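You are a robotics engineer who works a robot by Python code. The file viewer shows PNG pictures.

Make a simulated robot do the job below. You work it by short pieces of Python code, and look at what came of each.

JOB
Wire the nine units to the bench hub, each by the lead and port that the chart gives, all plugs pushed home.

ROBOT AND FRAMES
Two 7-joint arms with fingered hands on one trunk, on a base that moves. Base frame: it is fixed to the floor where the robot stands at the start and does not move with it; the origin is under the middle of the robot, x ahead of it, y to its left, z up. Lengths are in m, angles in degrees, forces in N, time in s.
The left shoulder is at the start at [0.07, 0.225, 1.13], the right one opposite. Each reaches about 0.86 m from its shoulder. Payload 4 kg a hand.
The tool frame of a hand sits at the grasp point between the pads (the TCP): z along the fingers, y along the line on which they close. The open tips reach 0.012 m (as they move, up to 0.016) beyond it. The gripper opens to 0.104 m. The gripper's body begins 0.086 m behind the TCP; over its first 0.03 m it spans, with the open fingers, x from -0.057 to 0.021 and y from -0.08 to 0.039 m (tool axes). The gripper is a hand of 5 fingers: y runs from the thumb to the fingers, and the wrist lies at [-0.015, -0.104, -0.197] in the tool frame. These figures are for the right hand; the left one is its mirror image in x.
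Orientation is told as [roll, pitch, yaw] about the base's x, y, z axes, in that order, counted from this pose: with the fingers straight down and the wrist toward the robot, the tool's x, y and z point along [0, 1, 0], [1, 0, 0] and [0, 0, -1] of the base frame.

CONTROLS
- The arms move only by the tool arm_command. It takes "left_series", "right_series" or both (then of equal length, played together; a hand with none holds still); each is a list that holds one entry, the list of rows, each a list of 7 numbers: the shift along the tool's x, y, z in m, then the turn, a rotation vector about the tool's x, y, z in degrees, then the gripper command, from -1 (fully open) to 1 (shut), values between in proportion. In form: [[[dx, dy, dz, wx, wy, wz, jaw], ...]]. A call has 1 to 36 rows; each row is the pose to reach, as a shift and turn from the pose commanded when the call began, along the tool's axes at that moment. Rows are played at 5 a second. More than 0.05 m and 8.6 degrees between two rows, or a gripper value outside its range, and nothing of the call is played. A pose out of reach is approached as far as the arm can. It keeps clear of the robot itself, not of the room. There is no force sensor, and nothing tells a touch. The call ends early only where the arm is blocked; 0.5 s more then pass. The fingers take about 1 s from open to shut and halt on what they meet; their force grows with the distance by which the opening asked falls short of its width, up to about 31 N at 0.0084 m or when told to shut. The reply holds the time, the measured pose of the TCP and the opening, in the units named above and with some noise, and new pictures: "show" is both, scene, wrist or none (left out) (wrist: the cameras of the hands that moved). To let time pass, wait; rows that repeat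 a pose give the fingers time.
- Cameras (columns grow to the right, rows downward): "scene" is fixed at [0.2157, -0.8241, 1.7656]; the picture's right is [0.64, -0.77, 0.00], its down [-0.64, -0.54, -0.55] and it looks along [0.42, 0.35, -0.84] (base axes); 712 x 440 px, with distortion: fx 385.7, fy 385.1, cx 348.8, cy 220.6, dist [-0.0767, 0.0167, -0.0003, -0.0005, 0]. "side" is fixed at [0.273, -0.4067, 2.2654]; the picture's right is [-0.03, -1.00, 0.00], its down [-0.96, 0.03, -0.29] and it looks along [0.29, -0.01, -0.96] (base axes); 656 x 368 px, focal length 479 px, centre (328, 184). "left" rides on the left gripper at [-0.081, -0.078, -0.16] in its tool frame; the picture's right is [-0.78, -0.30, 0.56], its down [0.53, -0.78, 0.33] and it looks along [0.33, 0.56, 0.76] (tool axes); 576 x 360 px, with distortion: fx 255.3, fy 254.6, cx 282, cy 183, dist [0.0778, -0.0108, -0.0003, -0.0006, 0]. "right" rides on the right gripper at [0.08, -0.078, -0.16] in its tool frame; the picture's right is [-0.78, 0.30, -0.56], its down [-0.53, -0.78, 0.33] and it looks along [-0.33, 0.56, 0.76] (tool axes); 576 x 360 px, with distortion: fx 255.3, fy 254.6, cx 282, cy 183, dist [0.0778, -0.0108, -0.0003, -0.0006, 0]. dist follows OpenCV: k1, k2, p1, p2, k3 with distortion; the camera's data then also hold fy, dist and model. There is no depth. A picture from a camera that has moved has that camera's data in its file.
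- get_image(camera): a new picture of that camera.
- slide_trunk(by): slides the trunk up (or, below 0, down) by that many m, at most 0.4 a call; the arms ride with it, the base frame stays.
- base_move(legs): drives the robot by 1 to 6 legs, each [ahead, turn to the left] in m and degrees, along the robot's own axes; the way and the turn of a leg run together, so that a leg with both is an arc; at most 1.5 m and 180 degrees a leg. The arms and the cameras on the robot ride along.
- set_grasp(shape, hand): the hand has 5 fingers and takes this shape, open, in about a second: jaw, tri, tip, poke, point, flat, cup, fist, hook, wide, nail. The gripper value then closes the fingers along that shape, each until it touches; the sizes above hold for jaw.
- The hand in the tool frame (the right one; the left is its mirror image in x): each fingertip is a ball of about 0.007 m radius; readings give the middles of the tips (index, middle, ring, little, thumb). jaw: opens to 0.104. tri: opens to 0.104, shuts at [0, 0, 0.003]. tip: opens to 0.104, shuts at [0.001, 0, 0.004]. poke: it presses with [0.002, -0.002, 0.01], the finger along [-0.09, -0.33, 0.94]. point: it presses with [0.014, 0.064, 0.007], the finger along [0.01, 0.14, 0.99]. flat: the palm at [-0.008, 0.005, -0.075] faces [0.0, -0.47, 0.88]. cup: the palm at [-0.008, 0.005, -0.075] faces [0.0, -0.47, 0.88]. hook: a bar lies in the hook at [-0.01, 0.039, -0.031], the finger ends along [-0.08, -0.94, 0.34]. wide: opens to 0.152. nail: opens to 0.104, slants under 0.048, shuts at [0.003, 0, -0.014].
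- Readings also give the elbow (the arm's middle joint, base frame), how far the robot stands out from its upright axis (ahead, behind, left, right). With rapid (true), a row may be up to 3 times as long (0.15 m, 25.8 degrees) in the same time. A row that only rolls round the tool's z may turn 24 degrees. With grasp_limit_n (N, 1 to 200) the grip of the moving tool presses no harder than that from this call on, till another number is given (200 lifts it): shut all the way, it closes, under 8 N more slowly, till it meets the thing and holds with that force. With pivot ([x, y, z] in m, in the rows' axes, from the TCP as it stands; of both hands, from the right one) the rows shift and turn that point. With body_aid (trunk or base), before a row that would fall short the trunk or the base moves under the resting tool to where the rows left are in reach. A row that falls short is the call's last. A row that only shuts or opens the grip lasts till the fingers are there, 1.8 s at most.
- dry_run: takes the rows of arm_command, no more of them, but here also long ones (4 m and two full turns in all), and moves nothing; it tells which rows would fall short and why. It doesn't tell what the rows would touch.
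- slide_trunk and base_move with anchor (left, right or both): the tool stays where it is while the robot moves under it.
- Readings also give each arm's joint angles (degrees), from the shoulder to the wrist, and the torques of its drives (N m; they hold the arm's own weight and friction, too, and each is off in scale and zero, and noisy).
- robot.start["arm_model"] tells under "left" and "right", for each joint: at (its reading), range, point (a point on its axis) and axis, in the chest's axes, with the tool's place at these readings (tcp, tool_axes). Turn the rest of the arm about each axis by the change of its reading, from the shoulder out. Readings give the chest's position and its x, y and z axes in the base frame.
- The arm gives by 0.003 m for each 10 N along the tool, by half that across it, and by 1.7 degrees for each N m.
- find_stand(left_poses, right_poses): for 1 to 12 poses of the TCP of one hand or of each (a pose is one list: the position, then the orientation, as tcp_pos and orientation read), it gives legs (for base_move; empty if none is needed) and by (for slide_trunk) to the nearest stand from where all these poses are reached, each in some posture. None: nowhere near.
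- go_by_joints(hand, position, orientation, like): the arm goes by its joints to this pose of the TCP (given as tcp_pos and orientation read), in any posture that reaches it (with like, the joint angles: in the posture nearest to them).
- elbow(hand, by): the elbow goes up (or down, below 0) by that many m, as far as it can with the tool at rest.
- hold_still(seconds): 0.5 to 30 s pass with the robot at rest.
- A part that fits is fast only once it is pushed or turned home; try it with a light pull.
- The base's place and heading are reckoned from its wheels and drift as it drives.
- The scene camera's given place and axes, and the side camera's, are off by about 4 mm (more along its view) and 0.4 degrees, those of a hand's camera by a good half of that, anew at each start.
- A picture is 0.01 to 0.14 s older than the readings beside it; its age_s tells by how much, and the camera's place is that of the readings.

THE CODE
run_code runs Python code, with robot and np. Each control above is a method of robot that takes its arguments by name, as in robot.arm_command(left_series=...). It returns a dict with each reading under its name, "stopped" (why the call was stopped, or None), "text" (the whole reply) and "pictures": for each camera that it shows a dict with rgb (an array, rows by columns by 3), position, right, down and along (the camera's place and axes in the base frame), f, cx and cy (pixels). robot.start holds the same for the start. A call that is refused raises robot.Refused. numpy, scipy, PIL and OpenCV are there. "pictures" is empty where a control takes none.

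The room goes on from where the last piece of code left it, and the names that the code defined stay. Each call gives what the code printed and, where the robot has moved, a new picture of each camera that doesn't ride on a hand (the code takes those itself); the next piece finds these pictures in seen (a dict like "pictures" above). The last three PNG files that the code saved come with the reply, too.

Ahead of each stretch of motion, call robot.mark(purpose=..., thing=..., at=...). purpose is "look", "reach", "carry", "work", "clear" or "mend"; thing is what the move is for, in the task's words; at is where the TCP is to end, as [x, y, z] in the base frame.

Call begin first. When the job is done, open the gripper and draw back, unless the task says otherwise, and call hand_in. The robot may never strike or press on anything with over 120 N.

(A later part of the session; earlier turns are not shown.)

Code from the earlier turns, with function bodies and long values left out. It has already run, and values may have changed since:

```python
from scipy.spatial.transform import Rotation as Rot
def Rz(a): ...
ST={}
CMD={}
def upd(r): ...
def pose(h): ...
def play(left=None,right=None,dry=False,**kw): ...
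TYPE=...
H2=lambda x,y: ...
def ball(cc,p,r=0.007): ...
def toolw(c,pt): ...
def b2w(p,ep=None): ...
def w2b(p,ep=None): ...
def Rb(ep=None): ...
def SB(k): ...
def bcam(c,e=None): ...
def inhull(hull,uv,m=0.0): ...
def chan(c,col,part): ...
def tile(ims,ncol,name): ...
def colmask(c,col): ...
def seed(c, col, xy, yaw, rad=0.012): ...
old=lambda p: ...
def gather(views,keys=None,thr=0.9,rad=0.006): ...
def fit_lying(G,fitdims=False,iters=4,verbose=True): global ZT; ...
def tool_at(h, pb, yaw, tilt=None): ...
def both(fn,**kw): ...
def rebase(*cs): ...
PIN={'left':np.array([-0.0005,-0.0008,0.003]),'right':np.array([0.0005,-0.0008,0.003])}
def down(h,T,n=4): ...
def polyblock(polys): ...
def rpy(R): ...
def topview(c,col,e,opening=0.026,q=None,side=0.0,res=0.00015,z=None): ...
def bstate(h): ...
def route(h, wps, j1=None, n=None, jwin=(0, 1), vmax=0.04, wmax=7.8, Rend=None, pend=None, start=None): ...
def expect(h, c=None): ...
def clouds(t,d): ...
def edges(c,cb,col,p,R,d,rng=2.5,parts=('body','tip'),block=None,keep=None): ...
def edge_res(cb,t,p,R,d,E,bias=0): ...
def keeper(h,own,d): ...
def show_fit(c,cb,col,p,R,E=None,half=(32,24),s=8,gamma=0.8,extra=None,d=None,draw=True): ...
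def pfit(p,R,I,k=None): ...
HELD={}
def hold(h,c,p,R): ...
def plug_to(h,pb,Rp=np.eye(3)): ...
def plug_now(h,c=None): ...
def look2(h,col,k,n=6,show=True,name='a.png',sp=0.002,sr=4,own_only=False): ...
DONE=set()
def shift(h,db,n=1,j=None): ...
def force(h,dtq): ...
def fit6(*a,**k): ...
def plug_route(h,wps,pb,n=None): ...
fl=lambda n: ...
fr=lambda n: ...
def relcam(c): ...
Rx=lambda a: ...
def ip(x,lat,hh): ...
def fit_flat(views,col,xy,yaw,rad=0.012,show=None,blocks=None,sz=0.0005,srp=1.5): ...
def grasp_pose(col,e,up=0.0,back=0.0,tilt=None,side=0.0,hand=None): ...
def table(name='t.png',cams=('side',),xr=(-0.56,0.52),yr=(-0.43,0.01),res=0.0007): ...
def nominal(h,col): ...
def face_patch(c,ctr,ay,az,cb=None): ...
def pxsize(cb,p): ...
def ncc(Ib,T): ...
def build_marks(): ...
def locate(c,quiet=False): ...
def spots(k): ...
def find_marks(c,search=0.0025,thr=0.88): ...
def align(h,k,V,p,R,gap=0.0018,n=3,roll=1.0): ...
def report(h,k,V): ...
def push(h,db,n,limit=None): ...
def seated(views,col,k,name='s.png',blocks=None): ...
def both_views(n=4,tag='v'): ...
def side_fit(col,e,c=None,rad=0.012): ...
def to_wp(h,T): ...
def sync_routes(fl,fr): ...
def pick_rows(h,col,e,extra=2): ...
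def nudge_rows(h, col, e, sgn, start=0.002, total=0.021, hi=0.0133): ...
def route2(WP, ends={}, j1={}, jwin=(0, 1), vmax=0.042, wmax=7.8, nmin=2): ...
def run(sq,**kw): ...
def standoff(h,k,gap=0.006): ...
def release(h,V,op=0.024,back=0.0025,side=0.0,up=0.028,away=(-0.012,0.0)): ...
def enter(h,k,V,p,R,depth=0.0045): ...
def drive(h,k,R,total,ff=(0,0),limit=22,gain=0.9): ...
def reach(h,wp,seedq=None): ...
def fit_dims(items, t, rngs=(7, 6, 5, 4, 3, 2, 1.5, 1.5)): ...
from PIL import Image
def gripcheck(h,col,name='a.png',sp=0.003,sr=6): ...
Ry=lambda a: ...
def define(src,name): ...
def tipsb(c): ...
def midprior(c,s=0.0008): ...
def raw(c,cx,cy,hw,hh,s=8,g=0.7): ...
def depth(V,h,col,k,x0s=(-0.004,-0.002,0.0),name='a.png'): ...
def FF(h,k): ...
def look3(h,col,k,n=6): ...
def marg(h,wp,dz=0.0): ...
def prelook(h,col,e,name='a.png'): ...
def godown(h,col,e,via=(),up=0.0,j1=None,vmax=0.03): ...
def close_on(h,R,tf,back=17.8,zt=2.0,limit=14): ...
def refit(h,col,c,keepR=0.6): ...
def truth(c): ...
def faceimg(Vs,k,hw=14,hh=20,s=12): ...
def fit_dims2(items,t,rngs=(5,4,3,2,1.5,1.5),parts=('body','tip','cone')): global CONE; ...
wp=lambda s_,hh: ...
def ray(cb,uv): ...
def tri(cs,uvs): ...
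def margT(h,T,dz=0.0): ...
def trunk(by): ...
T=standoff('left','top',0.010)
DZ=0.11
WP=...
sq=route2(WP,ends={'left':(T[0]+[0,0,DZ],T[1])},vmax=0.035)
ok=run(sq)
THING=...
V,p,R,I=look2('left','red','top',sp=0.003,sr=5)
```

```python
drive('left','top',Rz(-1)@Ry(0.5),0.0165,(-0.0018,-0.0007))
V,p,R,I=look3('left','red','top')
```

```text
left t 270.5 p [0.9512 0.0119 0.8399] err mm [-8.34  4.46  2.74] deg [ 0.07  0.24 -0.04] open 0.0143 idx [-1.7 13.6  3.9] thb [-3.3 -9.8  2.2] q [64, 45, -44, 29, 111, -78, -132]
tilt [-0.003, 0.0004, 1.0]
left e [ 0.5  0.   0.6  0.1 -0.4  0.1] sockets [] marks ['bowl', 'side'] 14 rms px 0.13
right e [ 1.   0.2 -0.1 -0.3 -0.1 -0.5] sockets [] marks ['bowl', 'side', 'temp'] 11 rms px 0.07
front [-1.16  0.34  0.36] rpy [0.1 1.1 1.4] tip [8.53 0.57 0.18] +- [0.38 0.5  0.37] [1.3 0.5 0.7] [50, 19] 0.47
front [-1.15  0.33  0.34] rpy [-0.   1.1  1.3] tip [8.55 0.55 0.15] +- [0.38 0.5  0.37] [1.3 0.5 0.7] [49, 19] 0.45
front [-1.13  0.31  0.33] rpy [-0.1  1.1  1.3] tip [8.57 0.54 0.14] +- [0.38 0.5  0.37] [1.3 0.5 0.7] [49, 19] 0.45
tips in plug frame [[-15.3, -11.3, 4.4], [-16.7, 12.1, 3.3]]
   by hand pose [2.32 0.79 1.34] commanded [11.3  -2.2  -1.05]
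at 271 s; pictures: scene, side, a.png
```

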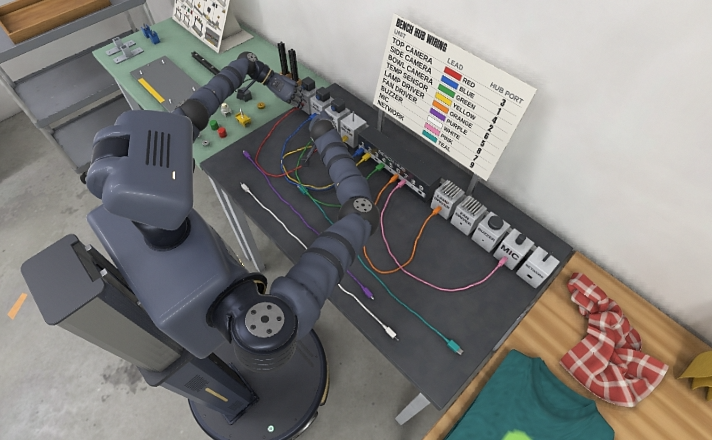

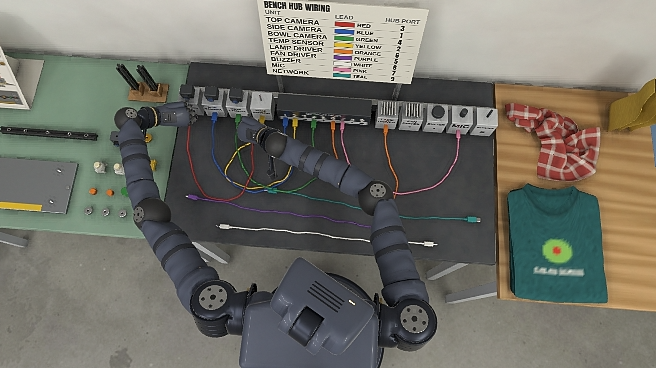

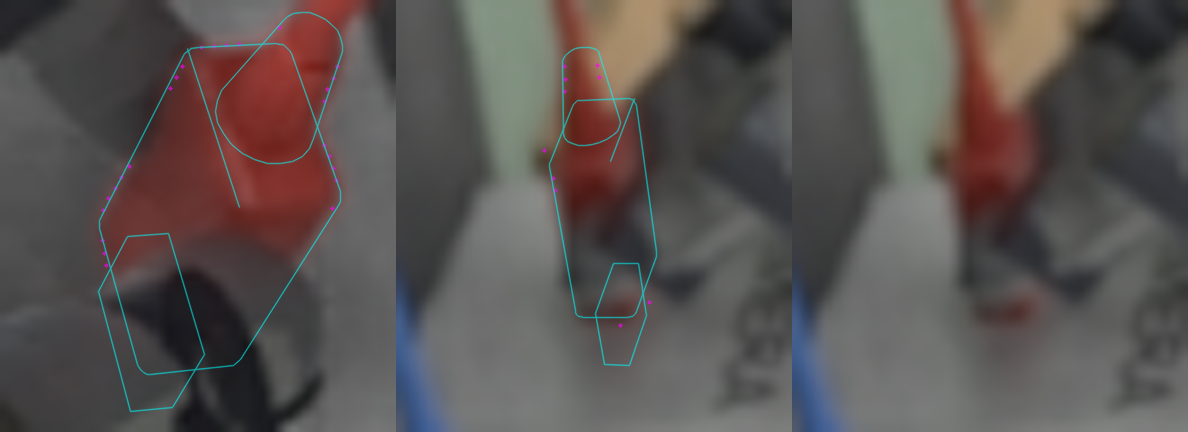

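```python
import inspect
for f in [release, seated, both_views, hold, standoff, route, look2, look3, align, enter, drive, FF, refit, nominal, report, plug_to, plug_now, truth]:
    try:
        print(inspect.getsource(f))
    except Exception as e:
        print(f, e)
print(DONE, HELD.keys())
```

```text
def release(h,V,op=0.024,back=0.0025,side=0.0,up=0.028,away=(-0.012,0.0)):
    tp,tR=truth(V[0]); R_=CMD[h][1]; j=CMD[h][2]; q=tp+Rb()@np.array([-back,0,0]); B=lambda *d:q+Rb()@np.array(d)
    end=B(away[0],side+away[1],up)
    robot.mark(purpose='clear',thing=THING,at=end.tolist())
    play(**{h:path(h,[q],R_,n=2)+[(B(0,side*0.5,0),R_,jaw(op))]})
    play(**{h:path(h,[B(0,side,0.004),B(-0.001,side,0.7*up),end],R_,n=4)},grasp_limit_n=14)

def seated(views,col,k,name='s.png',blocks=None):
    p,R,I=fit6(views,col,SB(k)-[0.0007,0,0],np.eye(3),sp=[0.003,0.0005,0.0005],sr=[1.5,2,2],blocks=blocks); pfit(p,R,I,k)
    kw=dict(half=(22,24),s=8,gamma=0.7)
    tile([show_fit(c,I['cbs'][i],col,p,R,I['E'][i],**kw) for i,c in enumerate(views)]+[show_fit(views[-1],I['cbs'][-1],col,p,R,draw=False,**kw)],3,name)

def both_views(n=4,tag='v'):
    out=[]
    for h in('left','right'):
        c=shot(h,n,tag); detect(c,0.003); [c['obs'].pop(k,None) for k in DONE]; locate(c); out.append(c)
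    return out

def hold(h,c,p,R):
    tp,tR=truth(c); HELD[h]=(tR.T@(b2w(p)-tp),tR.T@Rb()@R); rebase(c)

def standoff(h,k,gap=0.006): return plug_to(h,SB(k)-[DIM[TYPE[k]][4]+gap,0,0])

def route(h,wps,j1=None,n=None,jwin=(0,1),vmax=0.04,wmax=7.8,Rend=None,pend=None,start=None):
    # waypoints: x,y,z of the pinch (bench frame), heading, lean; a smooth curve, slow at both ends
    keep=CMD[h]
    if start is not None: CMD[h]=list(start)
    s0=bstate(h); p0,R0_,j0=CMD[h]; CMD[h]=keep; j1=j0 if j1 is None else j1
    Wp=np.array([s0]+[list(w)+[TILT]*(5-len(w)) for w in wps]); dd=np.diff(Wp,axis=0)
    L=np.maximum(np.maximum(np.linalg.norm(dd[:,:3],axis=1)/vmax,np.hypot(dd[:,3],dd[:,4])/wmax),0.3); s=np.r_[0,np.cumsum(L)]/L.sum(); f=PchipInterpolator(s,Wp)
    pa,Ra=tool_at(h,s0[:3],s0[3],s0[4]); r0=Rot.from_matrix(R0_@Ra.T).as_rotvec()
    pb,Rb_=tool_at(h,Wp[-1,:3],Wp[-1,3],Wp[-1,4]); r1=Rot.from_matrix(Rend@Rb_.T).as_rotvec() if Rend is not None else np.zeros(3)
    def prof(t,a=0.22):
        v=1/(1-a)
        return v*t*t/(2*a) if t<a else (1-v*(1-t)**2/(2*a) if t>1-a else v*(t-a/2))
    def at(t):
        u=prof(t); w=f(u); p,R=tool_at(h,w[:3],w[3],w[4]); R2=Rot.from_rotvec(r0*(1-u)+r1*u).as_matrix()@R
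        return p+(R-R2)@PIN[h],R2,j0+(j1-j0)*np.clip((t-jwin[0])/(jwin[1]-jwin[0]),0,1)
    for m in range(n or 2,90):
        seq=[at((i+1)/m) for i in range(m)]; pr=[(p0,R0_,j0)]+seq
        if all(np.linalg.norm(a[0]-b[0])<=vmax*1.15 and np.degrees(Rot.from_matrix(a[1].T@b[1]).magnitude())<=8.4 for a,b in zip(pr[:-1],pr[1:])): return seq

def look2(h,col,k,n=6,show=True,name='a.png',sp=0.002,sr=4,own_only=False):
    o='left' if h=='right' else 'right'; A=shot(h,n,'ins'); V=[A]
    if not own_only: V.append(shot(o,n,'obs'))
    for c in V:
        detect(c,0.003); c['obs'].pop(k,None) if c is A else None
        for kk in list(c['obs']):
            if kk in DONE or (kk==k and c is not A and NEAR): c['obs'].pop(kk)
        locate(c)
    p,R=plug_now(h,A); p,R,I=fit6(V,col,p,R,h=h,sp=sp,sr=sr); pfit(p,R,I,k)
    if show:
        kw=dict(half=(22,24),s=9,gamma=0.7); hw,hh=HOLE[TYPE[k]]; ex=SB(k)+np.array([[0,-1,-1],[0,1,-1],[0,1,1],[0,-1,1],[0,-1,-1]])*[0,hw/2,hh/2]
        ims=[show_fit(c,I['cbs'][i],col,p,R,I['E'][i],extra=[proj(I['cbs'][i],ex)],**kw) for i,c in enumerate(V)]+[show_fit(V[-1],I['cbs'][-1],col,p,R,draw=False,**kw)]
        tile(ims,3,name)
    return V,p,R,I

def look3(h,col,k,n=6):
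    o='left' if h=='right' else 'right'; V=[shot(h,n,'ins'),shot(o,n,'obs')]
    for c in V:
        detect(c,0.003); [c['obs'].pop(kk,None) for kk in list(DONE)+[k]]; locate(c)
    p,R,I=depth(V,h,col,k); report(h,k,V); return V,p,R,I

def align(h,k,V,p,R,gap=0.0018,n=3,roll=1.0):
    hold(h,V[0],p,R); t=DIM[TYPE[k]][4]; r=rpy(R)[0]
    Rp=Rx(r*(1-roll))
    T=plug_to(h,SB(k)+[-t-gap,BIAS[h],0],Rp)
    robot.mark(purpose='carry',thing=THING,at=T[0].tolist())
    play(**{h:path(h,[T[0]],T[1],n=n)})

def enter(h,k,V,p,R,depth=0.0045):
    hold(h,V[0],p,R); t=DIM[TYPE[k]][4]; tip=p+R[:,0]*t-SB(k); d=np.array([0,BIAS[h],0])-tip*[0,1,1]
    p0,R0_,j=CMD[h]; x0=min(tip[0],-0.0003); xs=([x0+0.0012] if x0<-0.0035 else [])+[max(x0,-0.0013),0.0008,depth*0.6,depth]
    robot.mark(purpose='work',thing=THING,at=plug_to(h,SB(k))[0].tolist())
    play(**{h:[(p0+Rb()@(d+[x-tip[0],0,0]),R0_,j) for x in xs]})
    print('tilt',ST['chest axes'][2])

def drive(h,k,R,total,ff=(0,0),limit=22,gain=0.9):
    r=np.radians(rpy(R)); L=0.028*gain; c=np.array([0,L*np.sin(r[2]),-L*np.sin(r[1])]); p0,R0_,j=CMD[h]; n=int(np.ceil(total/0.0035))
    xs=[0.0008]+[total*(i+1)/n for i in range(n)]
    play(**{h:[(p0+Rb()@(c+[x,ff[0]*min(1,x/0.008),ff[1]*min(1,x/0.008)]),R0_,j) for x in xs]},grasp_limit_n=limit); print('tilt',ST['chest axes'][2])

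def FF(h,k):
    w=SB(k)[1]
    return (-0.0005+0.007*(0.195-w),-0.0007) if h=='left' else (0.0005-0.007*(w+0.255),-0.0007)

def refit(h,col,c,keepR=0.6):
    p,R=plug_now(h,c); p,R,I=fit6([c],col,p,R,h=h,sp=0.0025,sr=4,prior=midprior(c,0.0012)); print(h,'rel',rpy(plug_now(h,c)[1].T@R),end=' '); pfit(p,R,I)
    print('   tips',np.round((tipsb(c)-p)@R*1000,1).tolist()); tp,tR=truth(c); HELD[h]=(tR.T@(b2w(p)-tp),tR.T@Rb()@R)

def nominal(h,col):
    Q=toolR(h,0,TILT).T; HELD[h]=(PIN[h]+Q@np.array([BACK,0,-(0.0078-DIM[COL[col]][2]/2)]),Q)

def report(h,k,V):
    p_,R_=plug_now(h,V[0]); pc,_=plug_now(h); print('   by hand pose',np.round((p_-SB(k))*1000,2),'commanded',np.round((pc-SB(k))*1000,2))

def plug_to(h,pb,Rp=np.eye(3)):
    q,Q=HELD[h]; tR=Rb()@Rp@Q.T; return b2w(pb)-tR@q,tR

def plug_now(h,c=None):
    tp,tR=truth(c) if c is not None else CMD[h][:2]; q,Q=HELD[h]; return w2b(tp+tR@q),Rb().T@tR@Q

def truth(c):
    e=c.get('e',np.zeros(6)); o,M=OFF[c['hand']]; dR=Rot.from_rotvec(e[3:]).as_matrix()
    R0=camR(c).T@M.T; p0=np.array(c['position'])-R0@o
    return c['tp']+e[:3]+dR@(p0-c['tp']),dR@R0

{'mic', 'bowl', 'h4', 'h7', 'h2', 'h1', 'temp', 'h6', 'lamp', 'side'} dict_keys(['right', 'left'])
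at 271 s; pictures: none, as the robot has not moved
```

```python
print(THING, np.round(bstate('left'),3), np.round(bstate('right'),3))
release('left',V,op=0.026,back=0.003,up=0.028,away=(-0.012,0))
DONE.add('top')
Lv,Rv=both_views(); seated([Lv,Rv],'red','top')
from PIL import Image
Image.fromarray(np.hstack([Lv['rgb'],Rv['rgb']])).save('b.png')
```

```text
red lead into the TOP CAMERA [-0.007  0.435  0.003 -0.967 36.41 ] [-0.054  0.215  0.028 -0.    40.   ]
left t 272.2 p [0.9465 0.0109 0.8407] err mm [-1.53 -0.89  1.04] deg [0.07 0.24 0.06] open 0.0281 idx [-0.7 19.   4. ] thb [ -1.1 -19.9   1.9] q [61, 48, -43, 36, 112, -76, -130]
left t 273.4 p [0.9348 0.0129 0.8694] err mm [-1.31 -0.32  1.74] deg [0.14 0.03 0.28] open 0.0262 idx [-0.9 20.2  3.4] thb [  0.6 -20.6   2.3] q [60, 52, -42, 44, 112, -76, -124]
left e [-0.6 -0.  -1.5  0.8  0.   0.1] sockets [] marks ['bowl', 'side', 'temp'] 20 rms px 0.12
right e [ 0.  -0.2  0.4 -0.6 -0.1 -0.4] sockets [] marks ['bowl', 'side', 'temp'] 13 rms px 0.05
front [-0.69 -0.27  0.08] rpy [-0.9  1.5 -0.1] tip [ 9.01 -0.28 -0.18] +- [0.22 0.19 0.18] [0.8 0.3 0.3] [104, 61] 0.64
Traceback (most recent call last):
  File "code184", line 6, in <module>
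    Image.fromarray(np.hstack([Lv['rgb'],Rv['rgb']])).save('b.png')
    ~~~~~~~~~~~~~~~^^^^^^^^^^^^^^^^^^^^^^^^^^^^^^^^^^
TypeError: Cannot handle this data type: (1, 1, 3), <f4
at 273 s; pictures: scene, side, s.png
```

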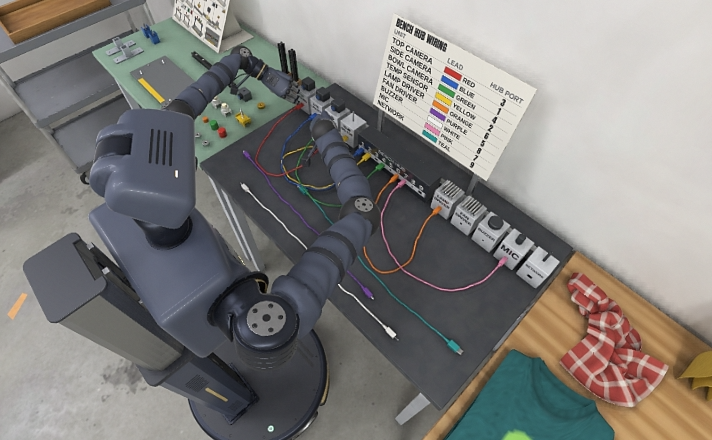

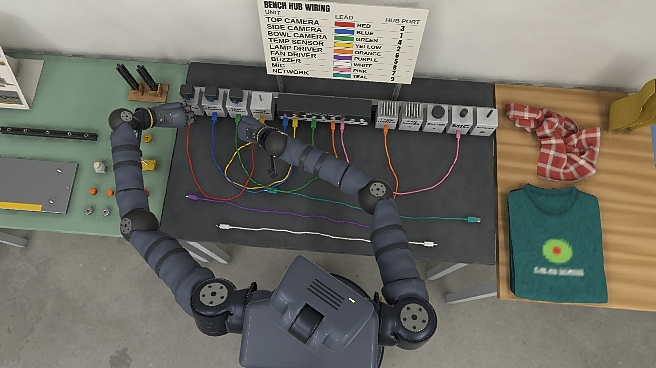

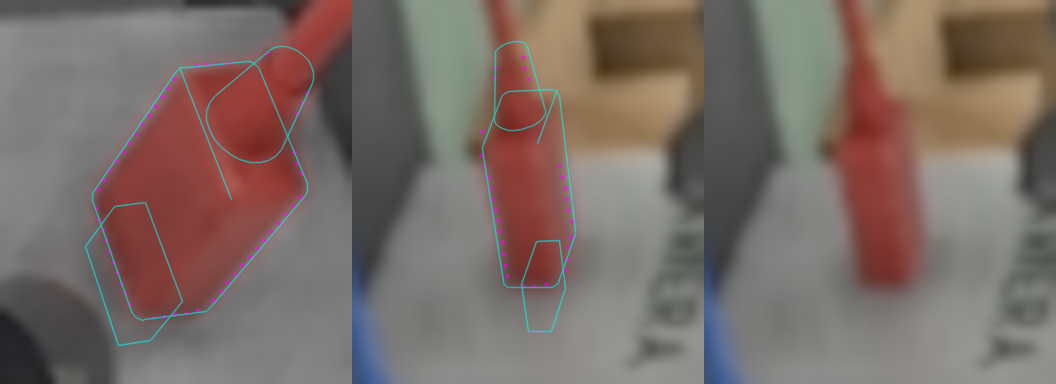

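```python
def u8(c): return np.clip(c['rgb'],0,255).astype(np.uint8)
Image.fromarray(np.vstack([u8(Lv),u8(Rv)])).resize((1152,1440),Image.LANCZOS).save('b.png')
p,R=plug_now('right',Rv); print(p,rpy(R))
```

```text
[-0.0276  0.2138  0.0248] [-1.3 -1.4 -1.8]
at 273 s; pictures: b.png
```

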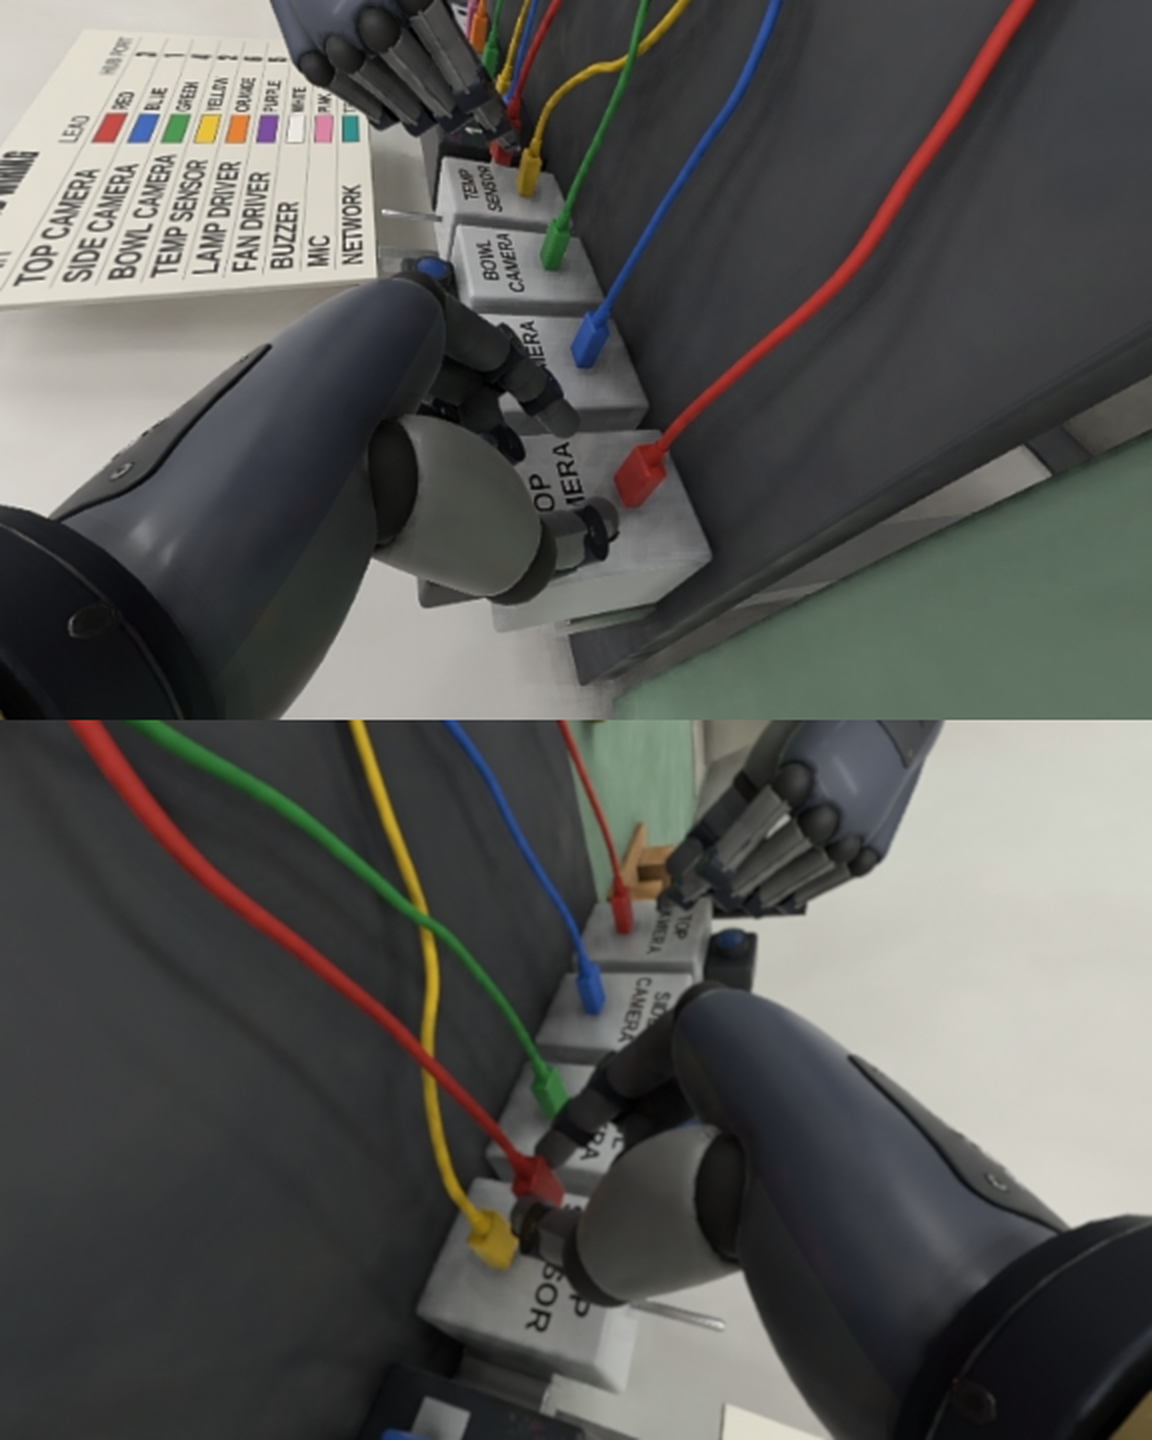

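```python
p,R=plug_now('right',Rv)
p,R,I=fit6([Rv,Lv],'red',p,R,h='right',sp=0.003,sr=6,prior=midprior(Rv,0.0015)); pfit(p,R,I)
print('tips',np.round((tipsb(Rv)-p)@R*1000,1).tolist())
kw=dict(half=(22,24),s=9,gamma=0.7)
tile([show_fit(c,I['cbs'][i],'red',p,R,I['E'][i],**kw) for i,c in enumerate([Rv,Lv])]+[show_fit(Rv,I['cbs'][0],'red',p,R,draw=False,**kw)],3,'a.png')
pR,RR=p,R
print(SB('h3'),TYPE['h3'])
```

```text
front [-27.67 213.79  25.85] rpy [-6.6 -3.9 -0.2] tip [-17.99 213.75  26.51] +- [0.2  0.33 0.22] [1.2 0.3 0.5] [46, 44] 0.4
tips [[-22.0, 13.5, 4.9], [-21.2, -12.8, 4.0]]
[0.     0.0619 0.    ] usb
at 273 s; pictures: a.png
```

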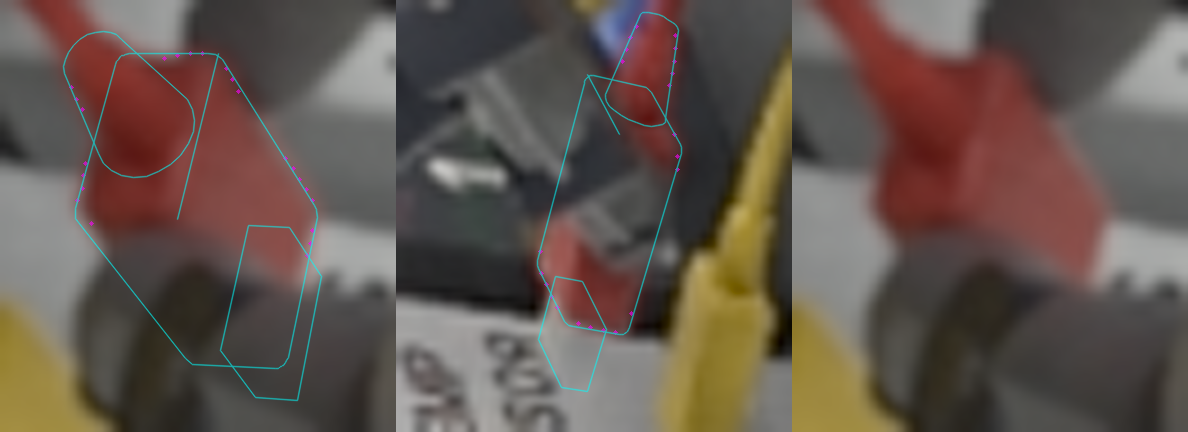

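```python
hold('right',Rv,pR,RR); rebase(Lv)
THING='red lead into hub port 3'
T=standoff('right','h3'); e=to_wp('right',T); print(np.round(e,4))
print(margT('right',T))
sq=route2({'right':[(-0.056,0.13,0.036,0),(-0.046,0.066,0.026,0)],'left':[(-0.045,0.37,0.036,0),(-0.05,0.30,0.032,0),(-0.05,0.285,0.028,0)]},ends={'right':T},vmax=0.03)
print(len(sq['right']))
for a in sq['right']: print(np.round(w2b(a[0]+a[1]@PIN['right']),3))
play(**sq,dry=True);
```

```text
[-0.0378  0.0618  0.0042 -0.242  36.5582]
[(np.float64(0.0), [60, 13, -67, 77, 57, -42, -44]), (np.float64(0.0), [61, 13, -67, 77, 57, -42, -43]), (np.float64(0.0), [76, 16, -91, 77, 65, -28, -30])]
7
[-0.052  0.204  0.03 ]
[-0.055  0.174  0.034]
[-0.056  0.139  0.036]
[-0.054  0.102  0.035]
[-0.048  0.07   0.028]
[-0.041  0.062  0.013]
[-0.038  0.062  0.004]
DRY 7 every row is in reach
left fingertips at the last pose, as now bent (base frame): [[0.898, -0.157, 0.856], [0.875, -0.13, 0.903], [0.883, -0.128, 0.918], [0.887, -0.127, 0.93], [0.903, -0.116, 0.858]]
right fingertips at the last pose, as now bent (base frame): [[0.887, -0.346, 0.837], [0.855, -0.364, 0.891], [0.864, -0.369, 0.906], [0.871, -0.372, 0.917], [0.885, -0.373, 0.835]]
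at 273 s; pictures: scene, side
```

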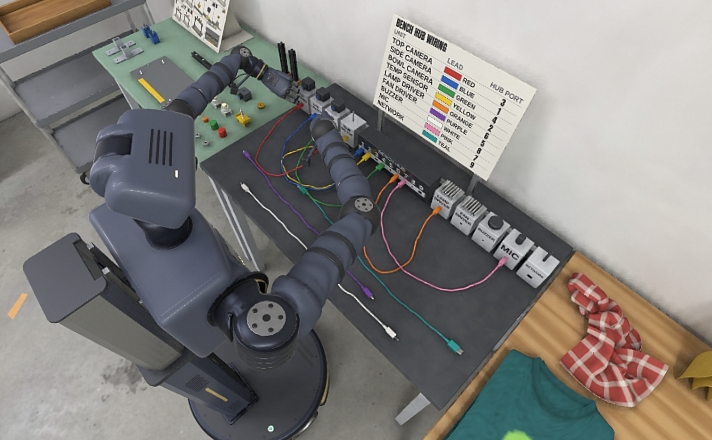

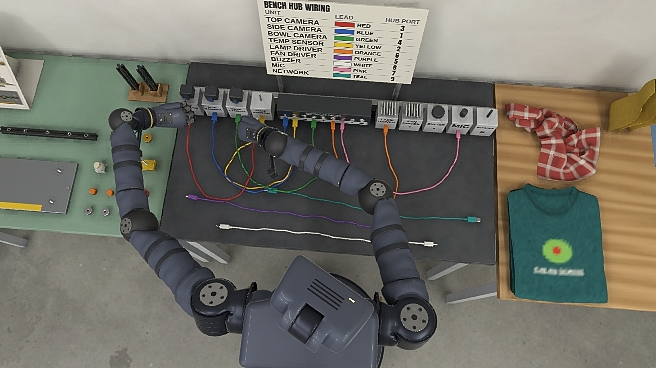

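```python
sq=route2({'right':[(-0.056,0.13,0.036,0),(-0.043,0.0618,0.026,0,37)],'left':[(-0.045,0.37,0.036,0),(-0.05,0.285,0.028,0)]},vmax=0.03)
last=sq['right'][-1]
for f in (0.3,0.65,0.9,1.0):
    sq['right'].append((last[0]*(1-f)+T[0]*f, (Rot.from_rotvec(f*Rot.from_matrix(T[1]@last[1].T).as_rotvec()).as_matrix()@last[1]), last[2]))
sq['left']+= [sq['left'][-1]]*4
robot.mark(purpose='carry',thing=THING,at=T[0].tolist())
print(run(sq))
V,p,R,I=look2('right','red','h3',sp=0.003,sr=6)
Image.fromarray(np.vstack([u8(V[0]),u8(V[1])])).resize((1152,1440),Image.LANCZOS).save('b.png')
```

```text
DRY 10 every row is in reach
left fingertips at the last pose, as now bent (base frame): [[0.898, -0.157, 0.856], [0.875, -0.13, 0.903], [0.883, -0.128, 0.918], [0.887, -0.127, 0.93], [0.903, -0.116, 0.858]]
right fingertips at the last pose, as now bent (base frame): [[0.887, -0.346, 0.837], [0.855, -0.364, 0.891], [0.864, -0.369, 0.906], [0.871, -0.372, 0.917], [0.885, -0.373, 0.835]]
left t 275.7 p [ 0.8985 -0.1379  0.8609] err mm [ 0.14 -1.11 -1.09] deg [-0.01 -0.1   0.21] open 0.0262 idx [-0.9 20.2  3.4] thb [  0.6 -20.6   2.3] q [50, 58, -48, 85, 101, -50, -96]
right t 275.7 p [ 0.8844 -0.3591  0.8377] err mm [ 0.07 -0.48 -0.64] deg [0.04 0.42 0.2 ] open 0.013 idx [ 1.  12.8  3.7] thb [  0.8 -13.6   3.3] q [74, 16, -88, 76, 66, -29, -33]
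True
right e [-1.2 -0.9 -0.5 -1.5 -0.2 -1.2] sockets ['h5'] marks ['bowl', 'h5', 'side', 'temp'] 12 rms px 0.09
left e [-0.3 -0.4 -0.9 -0.2  0.3 -0.2] sockets [] marks ['bowl', 'h1', 'h3', 'h4', 'side'] 15 rms px 0.09
front [-15.86  -0.99  -1.04] rpy [ 1.2  0.6 -0.9] tip [-6.16 -1.13 -1.14] +- [0.3  0.51 0.33] [1.5 0.4 0.7] [47, 28] 0.34
at 276 s; pictures: scene, side, a.png, b.png
```

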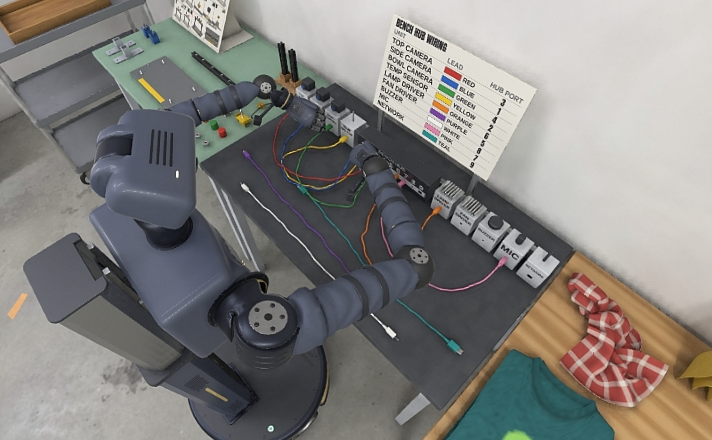

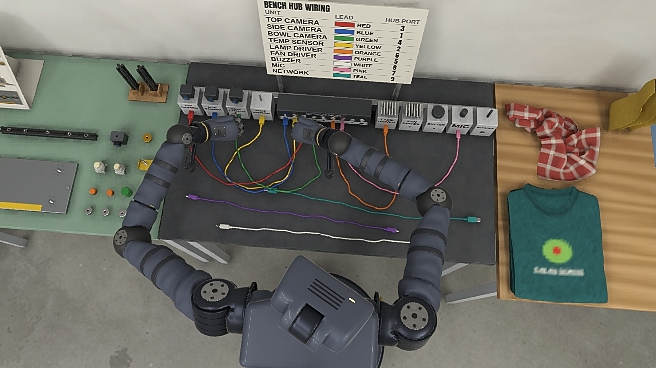

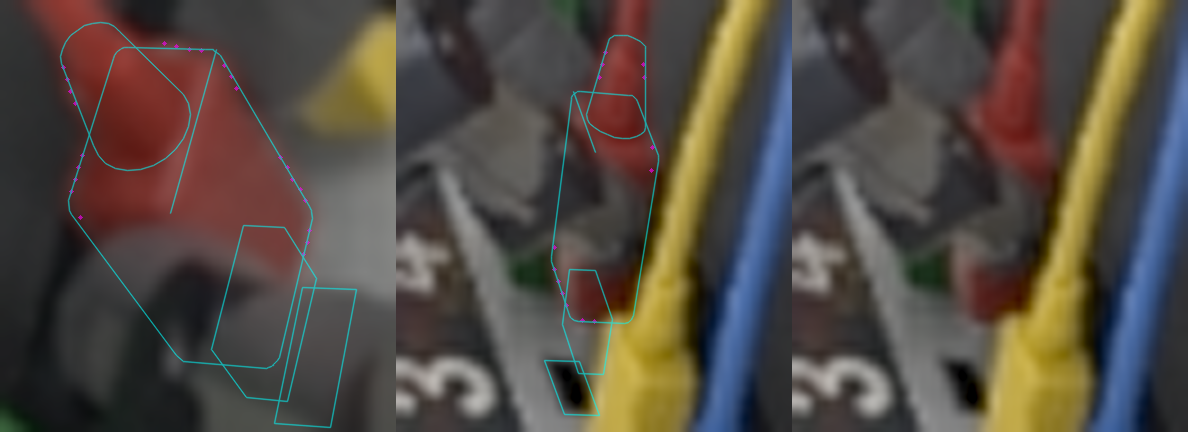

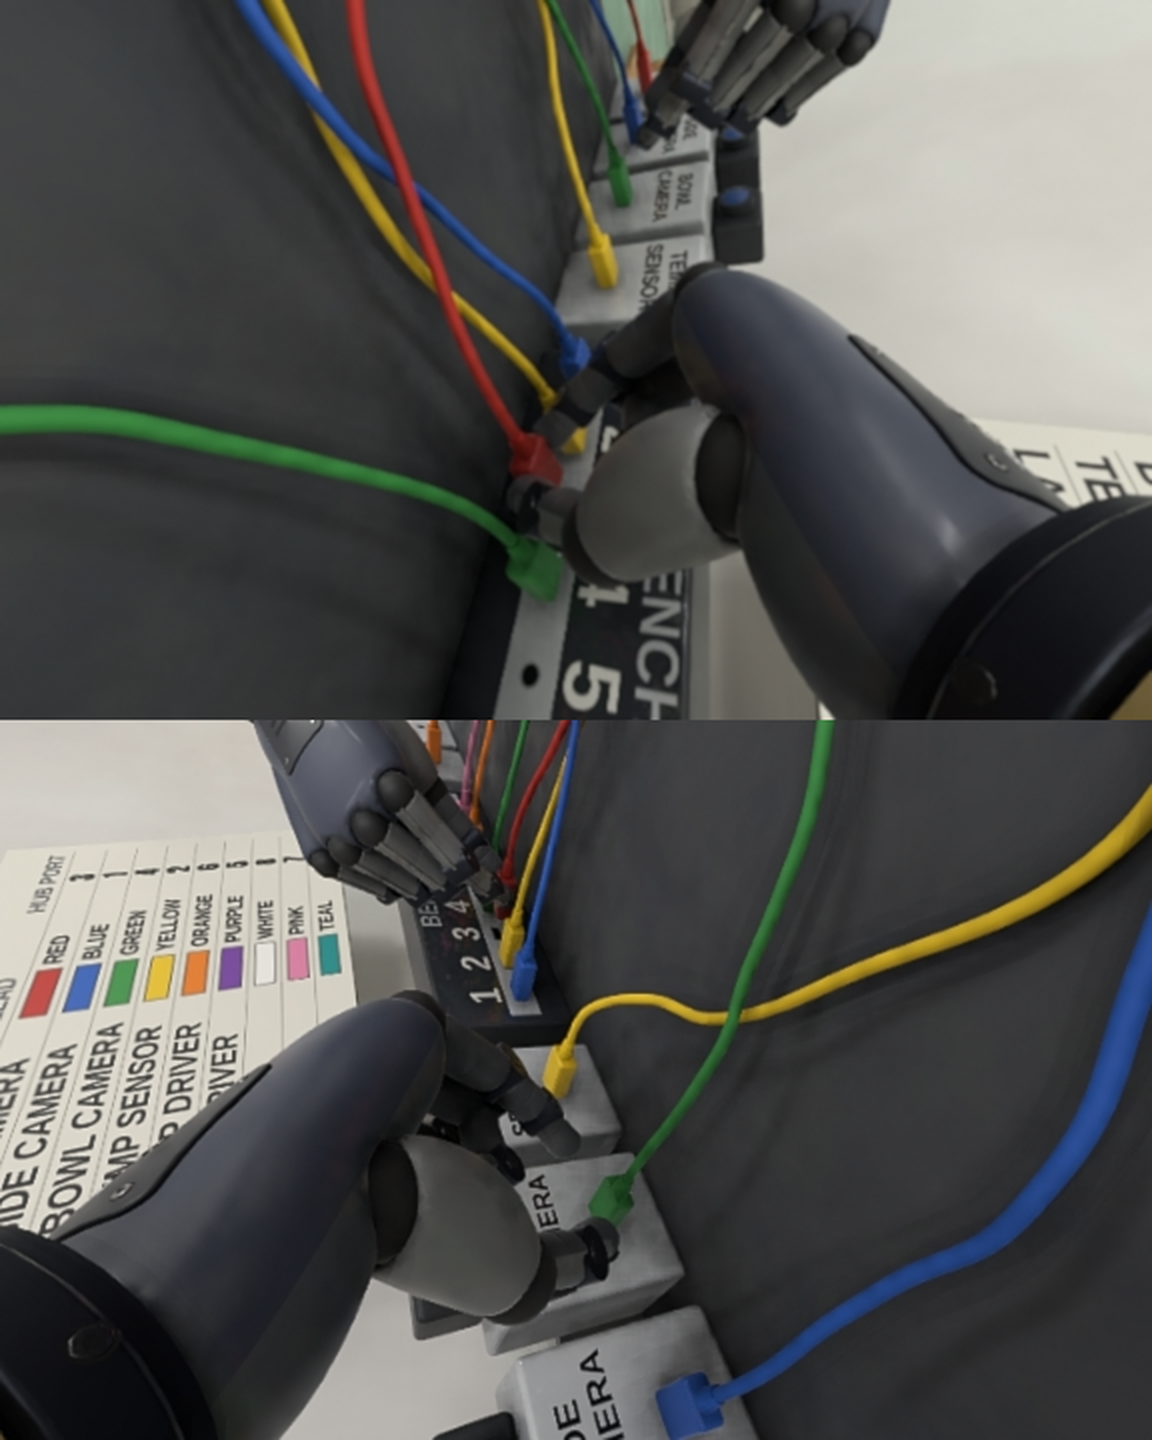

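```python
for col,k in (('green','h4'),('yellow','h2'),('blue','h1'),('yellow','temp')):
    try:
        p_,R_,I_=fit6(V,col,SB(k)-[0.0007,0,0],np.eye(3),sp=[0.003,0.002,0.002],sr=[1.5,3,3]); print(k,end=' '); pfit(p_,R_,I_,k)
    except Exception as ex: print(k,ex)
V2,p2,R2,I2=look2('right','red','h3',sp=0.003,sr=6,n=10,show=False)
```

```text
            return np.concatenate([np.sign(r)*1.5*np.sqrt(np.log1p((r/1.5)**2)) if len(U)>2 and f.rob else r,e[:3]/0.0012,e[3:]/0.0028])
        f.rob=False; e=least_squares(f,np.zeros(6),x_scale=1e-3).x; f.rob=True; e=least_squares(f,e,x_scale=1e-3).x
        return e,proj(cam(c,e=e),P_)-U
    c.setdefault('obs',{}); c['marks']={}; c['e'],r=solve(); c['marks']=find_marks(c); c['e'],r=solve()
    if not quiet: print(c['hand'],'e',np.round(c['e']*1000,1),'sockets',list(c['obs']),'marks',sorted({k[0] for k in c['marks']}),len(c['marks']),'rms px',np.round(np.sqrt(np.mean(r**2)),2) if len(r) else None)

h4 front [ 1.55  0.65 -0.88] rpy [0.7 0.1 0.3] tip [11.25  0.7  -0.89] +- [1.77 0.5  0.66] [1.2 0.8 0.8] [90, 2] 0.25
h2 front [-1.27 -0.21 -0.09] rpy [-0.6 -1.9  2.7] tip [8.41 0.25 0.23] +- [0.23 0.28 0.18] [0.8 0.3 0.5] [38, 65] 0.5
h1 front [-0.4  -0.86 -0.23] rpy [1.8 1.  0.4] tip [ 9.29 -0.79 -0.4 ] +- [0.24 0.48 0.23] [0.7 0.3 0.8] [39, 73] 0.33
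temp front [-0.62  0.05 -0.01] rpy [-2.2  1.2  0.3] tip [ 9.08  0.11 -0.21] +- [0.19 0.28 0.16] [0.5 0.2 0.5] [80, 77] 0.71
right e [-1.2 -0.9 -0.5 -1.5 -0.2 -1.2] sockets ['h5'] marks ['bowl', 'h5', 'side', 'temp'] 12 rms px 0.09
left e [-0.3 -0.4 -0.9 -0.2  0.3 -0.2] sockets [] marks ['bowl', 'h1', 'h3', 'h4', 'side'] 15 rms px 0.09
front [-15.96  -1.11  -1.02] rpy [ 1.4  0.6 -1.2] tip [-6.26 -1.31 -1.11] +- [0.32 0.52 0.34] [1.5 0.4 0.7] [48, 26] 0.38
at 276 s; pictures: none, as the robot has not moved
```

```python
align('right','h3',V,p,R,gap=0.0022)
V,p,R,I=look2('right','red','h3',sp=0.002,sr=4,n=8)
```

```text
right t 276.7 p [ 0.8885 -0.3586  0.8392] err mm [0.01 0.61 0.58] deg [-0.21 -0.25  0.03] open 0.013 idx [ 1.  12.8  3.7] thb [  0.8 -13.6   3.3] q [75, 15, -89, 75, 66, -30, -34]
right e [-1.2 -0.  -0.2 -0.3 -0.  -1.2] sockets ['h5'] marks ['bowl', 'side', 'temp'] 8 rms px 0.1
left e [-0.2 -0.4 -0.9 -0.2  0.3  0. ] sockets [] marks ['bowl', 'h1', 'h3', 'side'] 13 rms px 0.1
front [-12.61   0.59   0.46] rpy [ 1.  -0.1 -0.5] tip [-2.92  0.5   0.47] +- [0.3  0.47 0.33] [1.4 0.4 0.7] [50, 29] 0.37
at 277 s; pictures: scene, side, a.png
```

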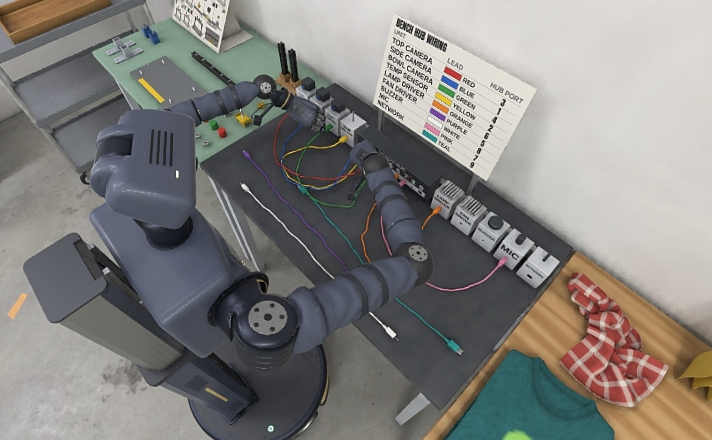

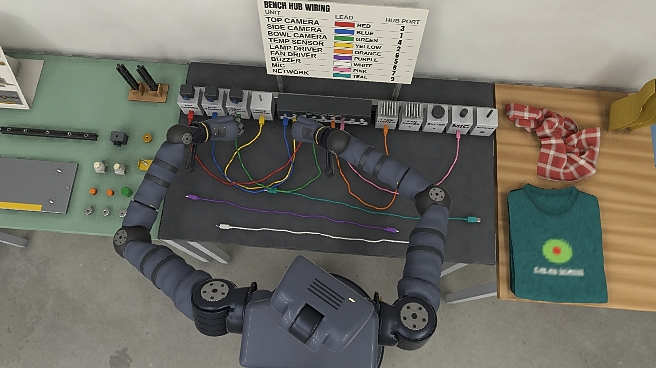

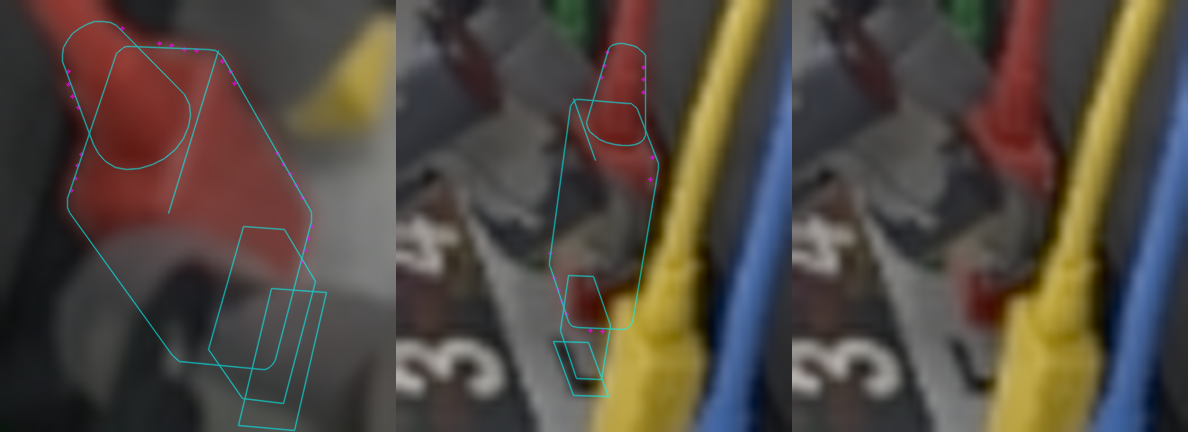

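```python
enter('right','h3',V,p-np.array([0,0.0002,0.0001]),R)
V,p,R,I=look2('right','red','h3',sp=0.002,sr=4,n=8)
```

```text
right t 277.9 p [ 0.8937 -0.3609  0.8395] err mm [-1.47 -1.36  0.82] deg [-0.01  0.01  0.16] open 0.0141 idx [ 1.9 11.5  4.5] thb [  1.9 -12.7   2.3] q [75, 14, -89, 73, 69, -30, -37]
tilt [-0.0002, 0.0002, 1.0]
right e [-1.   0.1 -0.1 -2.6 -0.1 -1.3] sockets ['h5'] marks ['bowl', 'h5', 'side', 'temp'] 20 rms px 0.08
left e [-0.3 -0.4 -0.9 -0.1  0.3  0.8] sockets [] marks ['bowl', 'h1', 'side'] 11 rms px 0.07
front [-7.97 -0.35  0.55] rpy [ 1.9  1.2 -2.7] tip [ 1.72 -0.8   0.35] +- [0.31 0.49 0.34] [1.4 0.4 0.7] [48, 27] 0.3
at 278 s; pictures: scene, side, a.png
```

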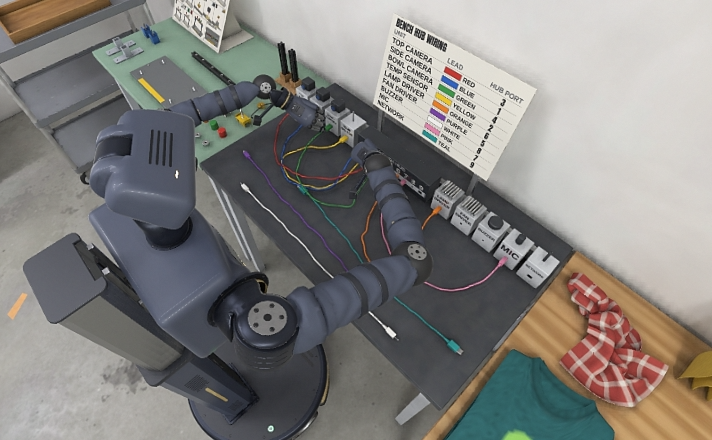

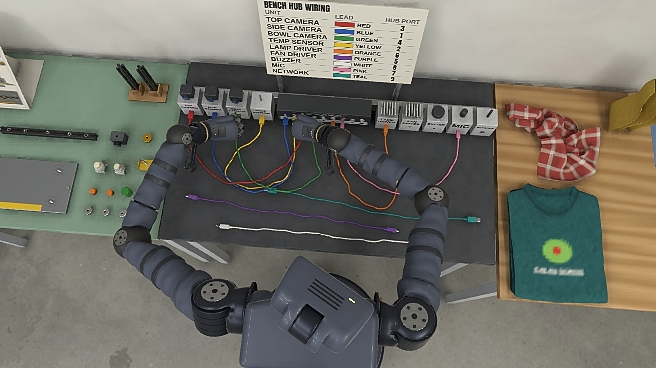

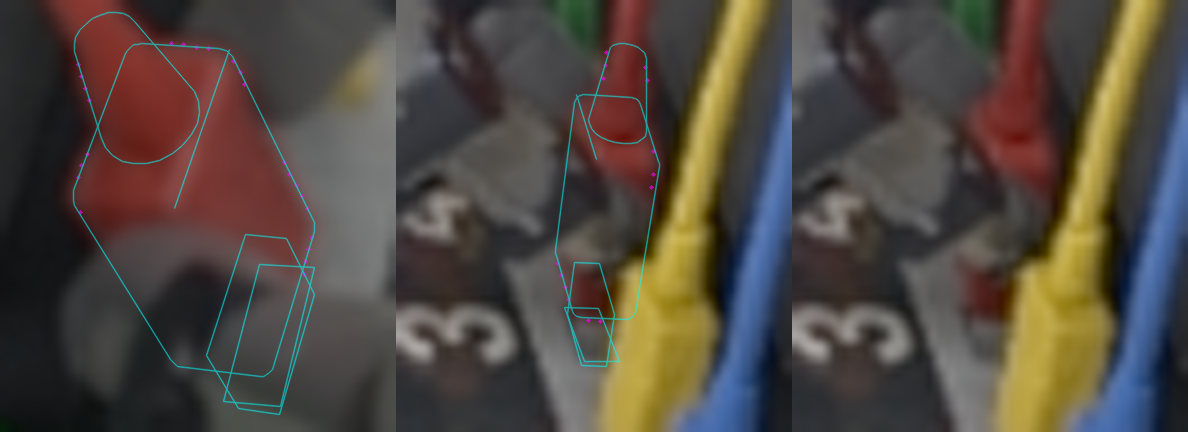

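```python
print(FF('right','h3'))
drive('right','h3',R,0.0165,(-0.0008,-0.0007),gain=0.6)
V,p,R,I=look3('right','red','h3')
Image.fromarray(np.vstack([u8(V[0]),u8(V[1])])).resize((1152,1440),Image.LANCZOS).save('b.png')
```

```text
(np.float64(-0.001718445667637302), -0.0007)
right t 279.4 p [ 0.9065 -0.361   0.8425] err mm [-4.86  2.07  4.88] deg [0.21 0.19 0.27] open 0.0101 idx [1.9 7.9 3.2] thb [ 3. -4.  0.] q [75, 13, -88, 69, 74, -29, -43]
tilt [-0.0019, 0.0001, 1.0]
right e [-1.3  0.4 -0.6 -0.8 -0.1 -1.4] sockets ['h5'] marks ['bowl', 'h4', 'h5', 'side', 'temp'] 17 rms px 0.11
left e [-0.2  0.2  0.2  0.6 -0.2 -0.4] sockets [] marks ['bowl', 'h1', 'h3', 'side'] 12 rms px 0.07
front [-10.29  -1.3   -0.27] rpy [-1.7 -1.9 -1.3] tip [-0.59 -1.52  0.06] +- [0.52 0.62 0.71] [1.3 1.3 1.1] [42, 3] 0.62
front [-10.3   -1.3   -0.32] rpy [-1.5 -1.8 -1.2] tip [-0.61 -1.51 -0.01] +- [0.52 0.62 0.71] [1.3 1.3 1.1] [42, 3] 0.63
front [-5.58  0.19  0.25] rpy [-0.6 -2.6  2.4] tip [4.1  0.6  0.68] +- [2.26 0.98 0.96] [4.2 1.6 1.7] [16, 2] 0.61
tips in plug frame [[-6.5, 9.1, 9.5], [-8.8, -3.1, 10.0]]
   by hand pose [ 5.95 -0.56  4.25] commanded [11.3  -1.5  -1.06]
at 279 s; pictures: scene, side, a.png, b.png
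```

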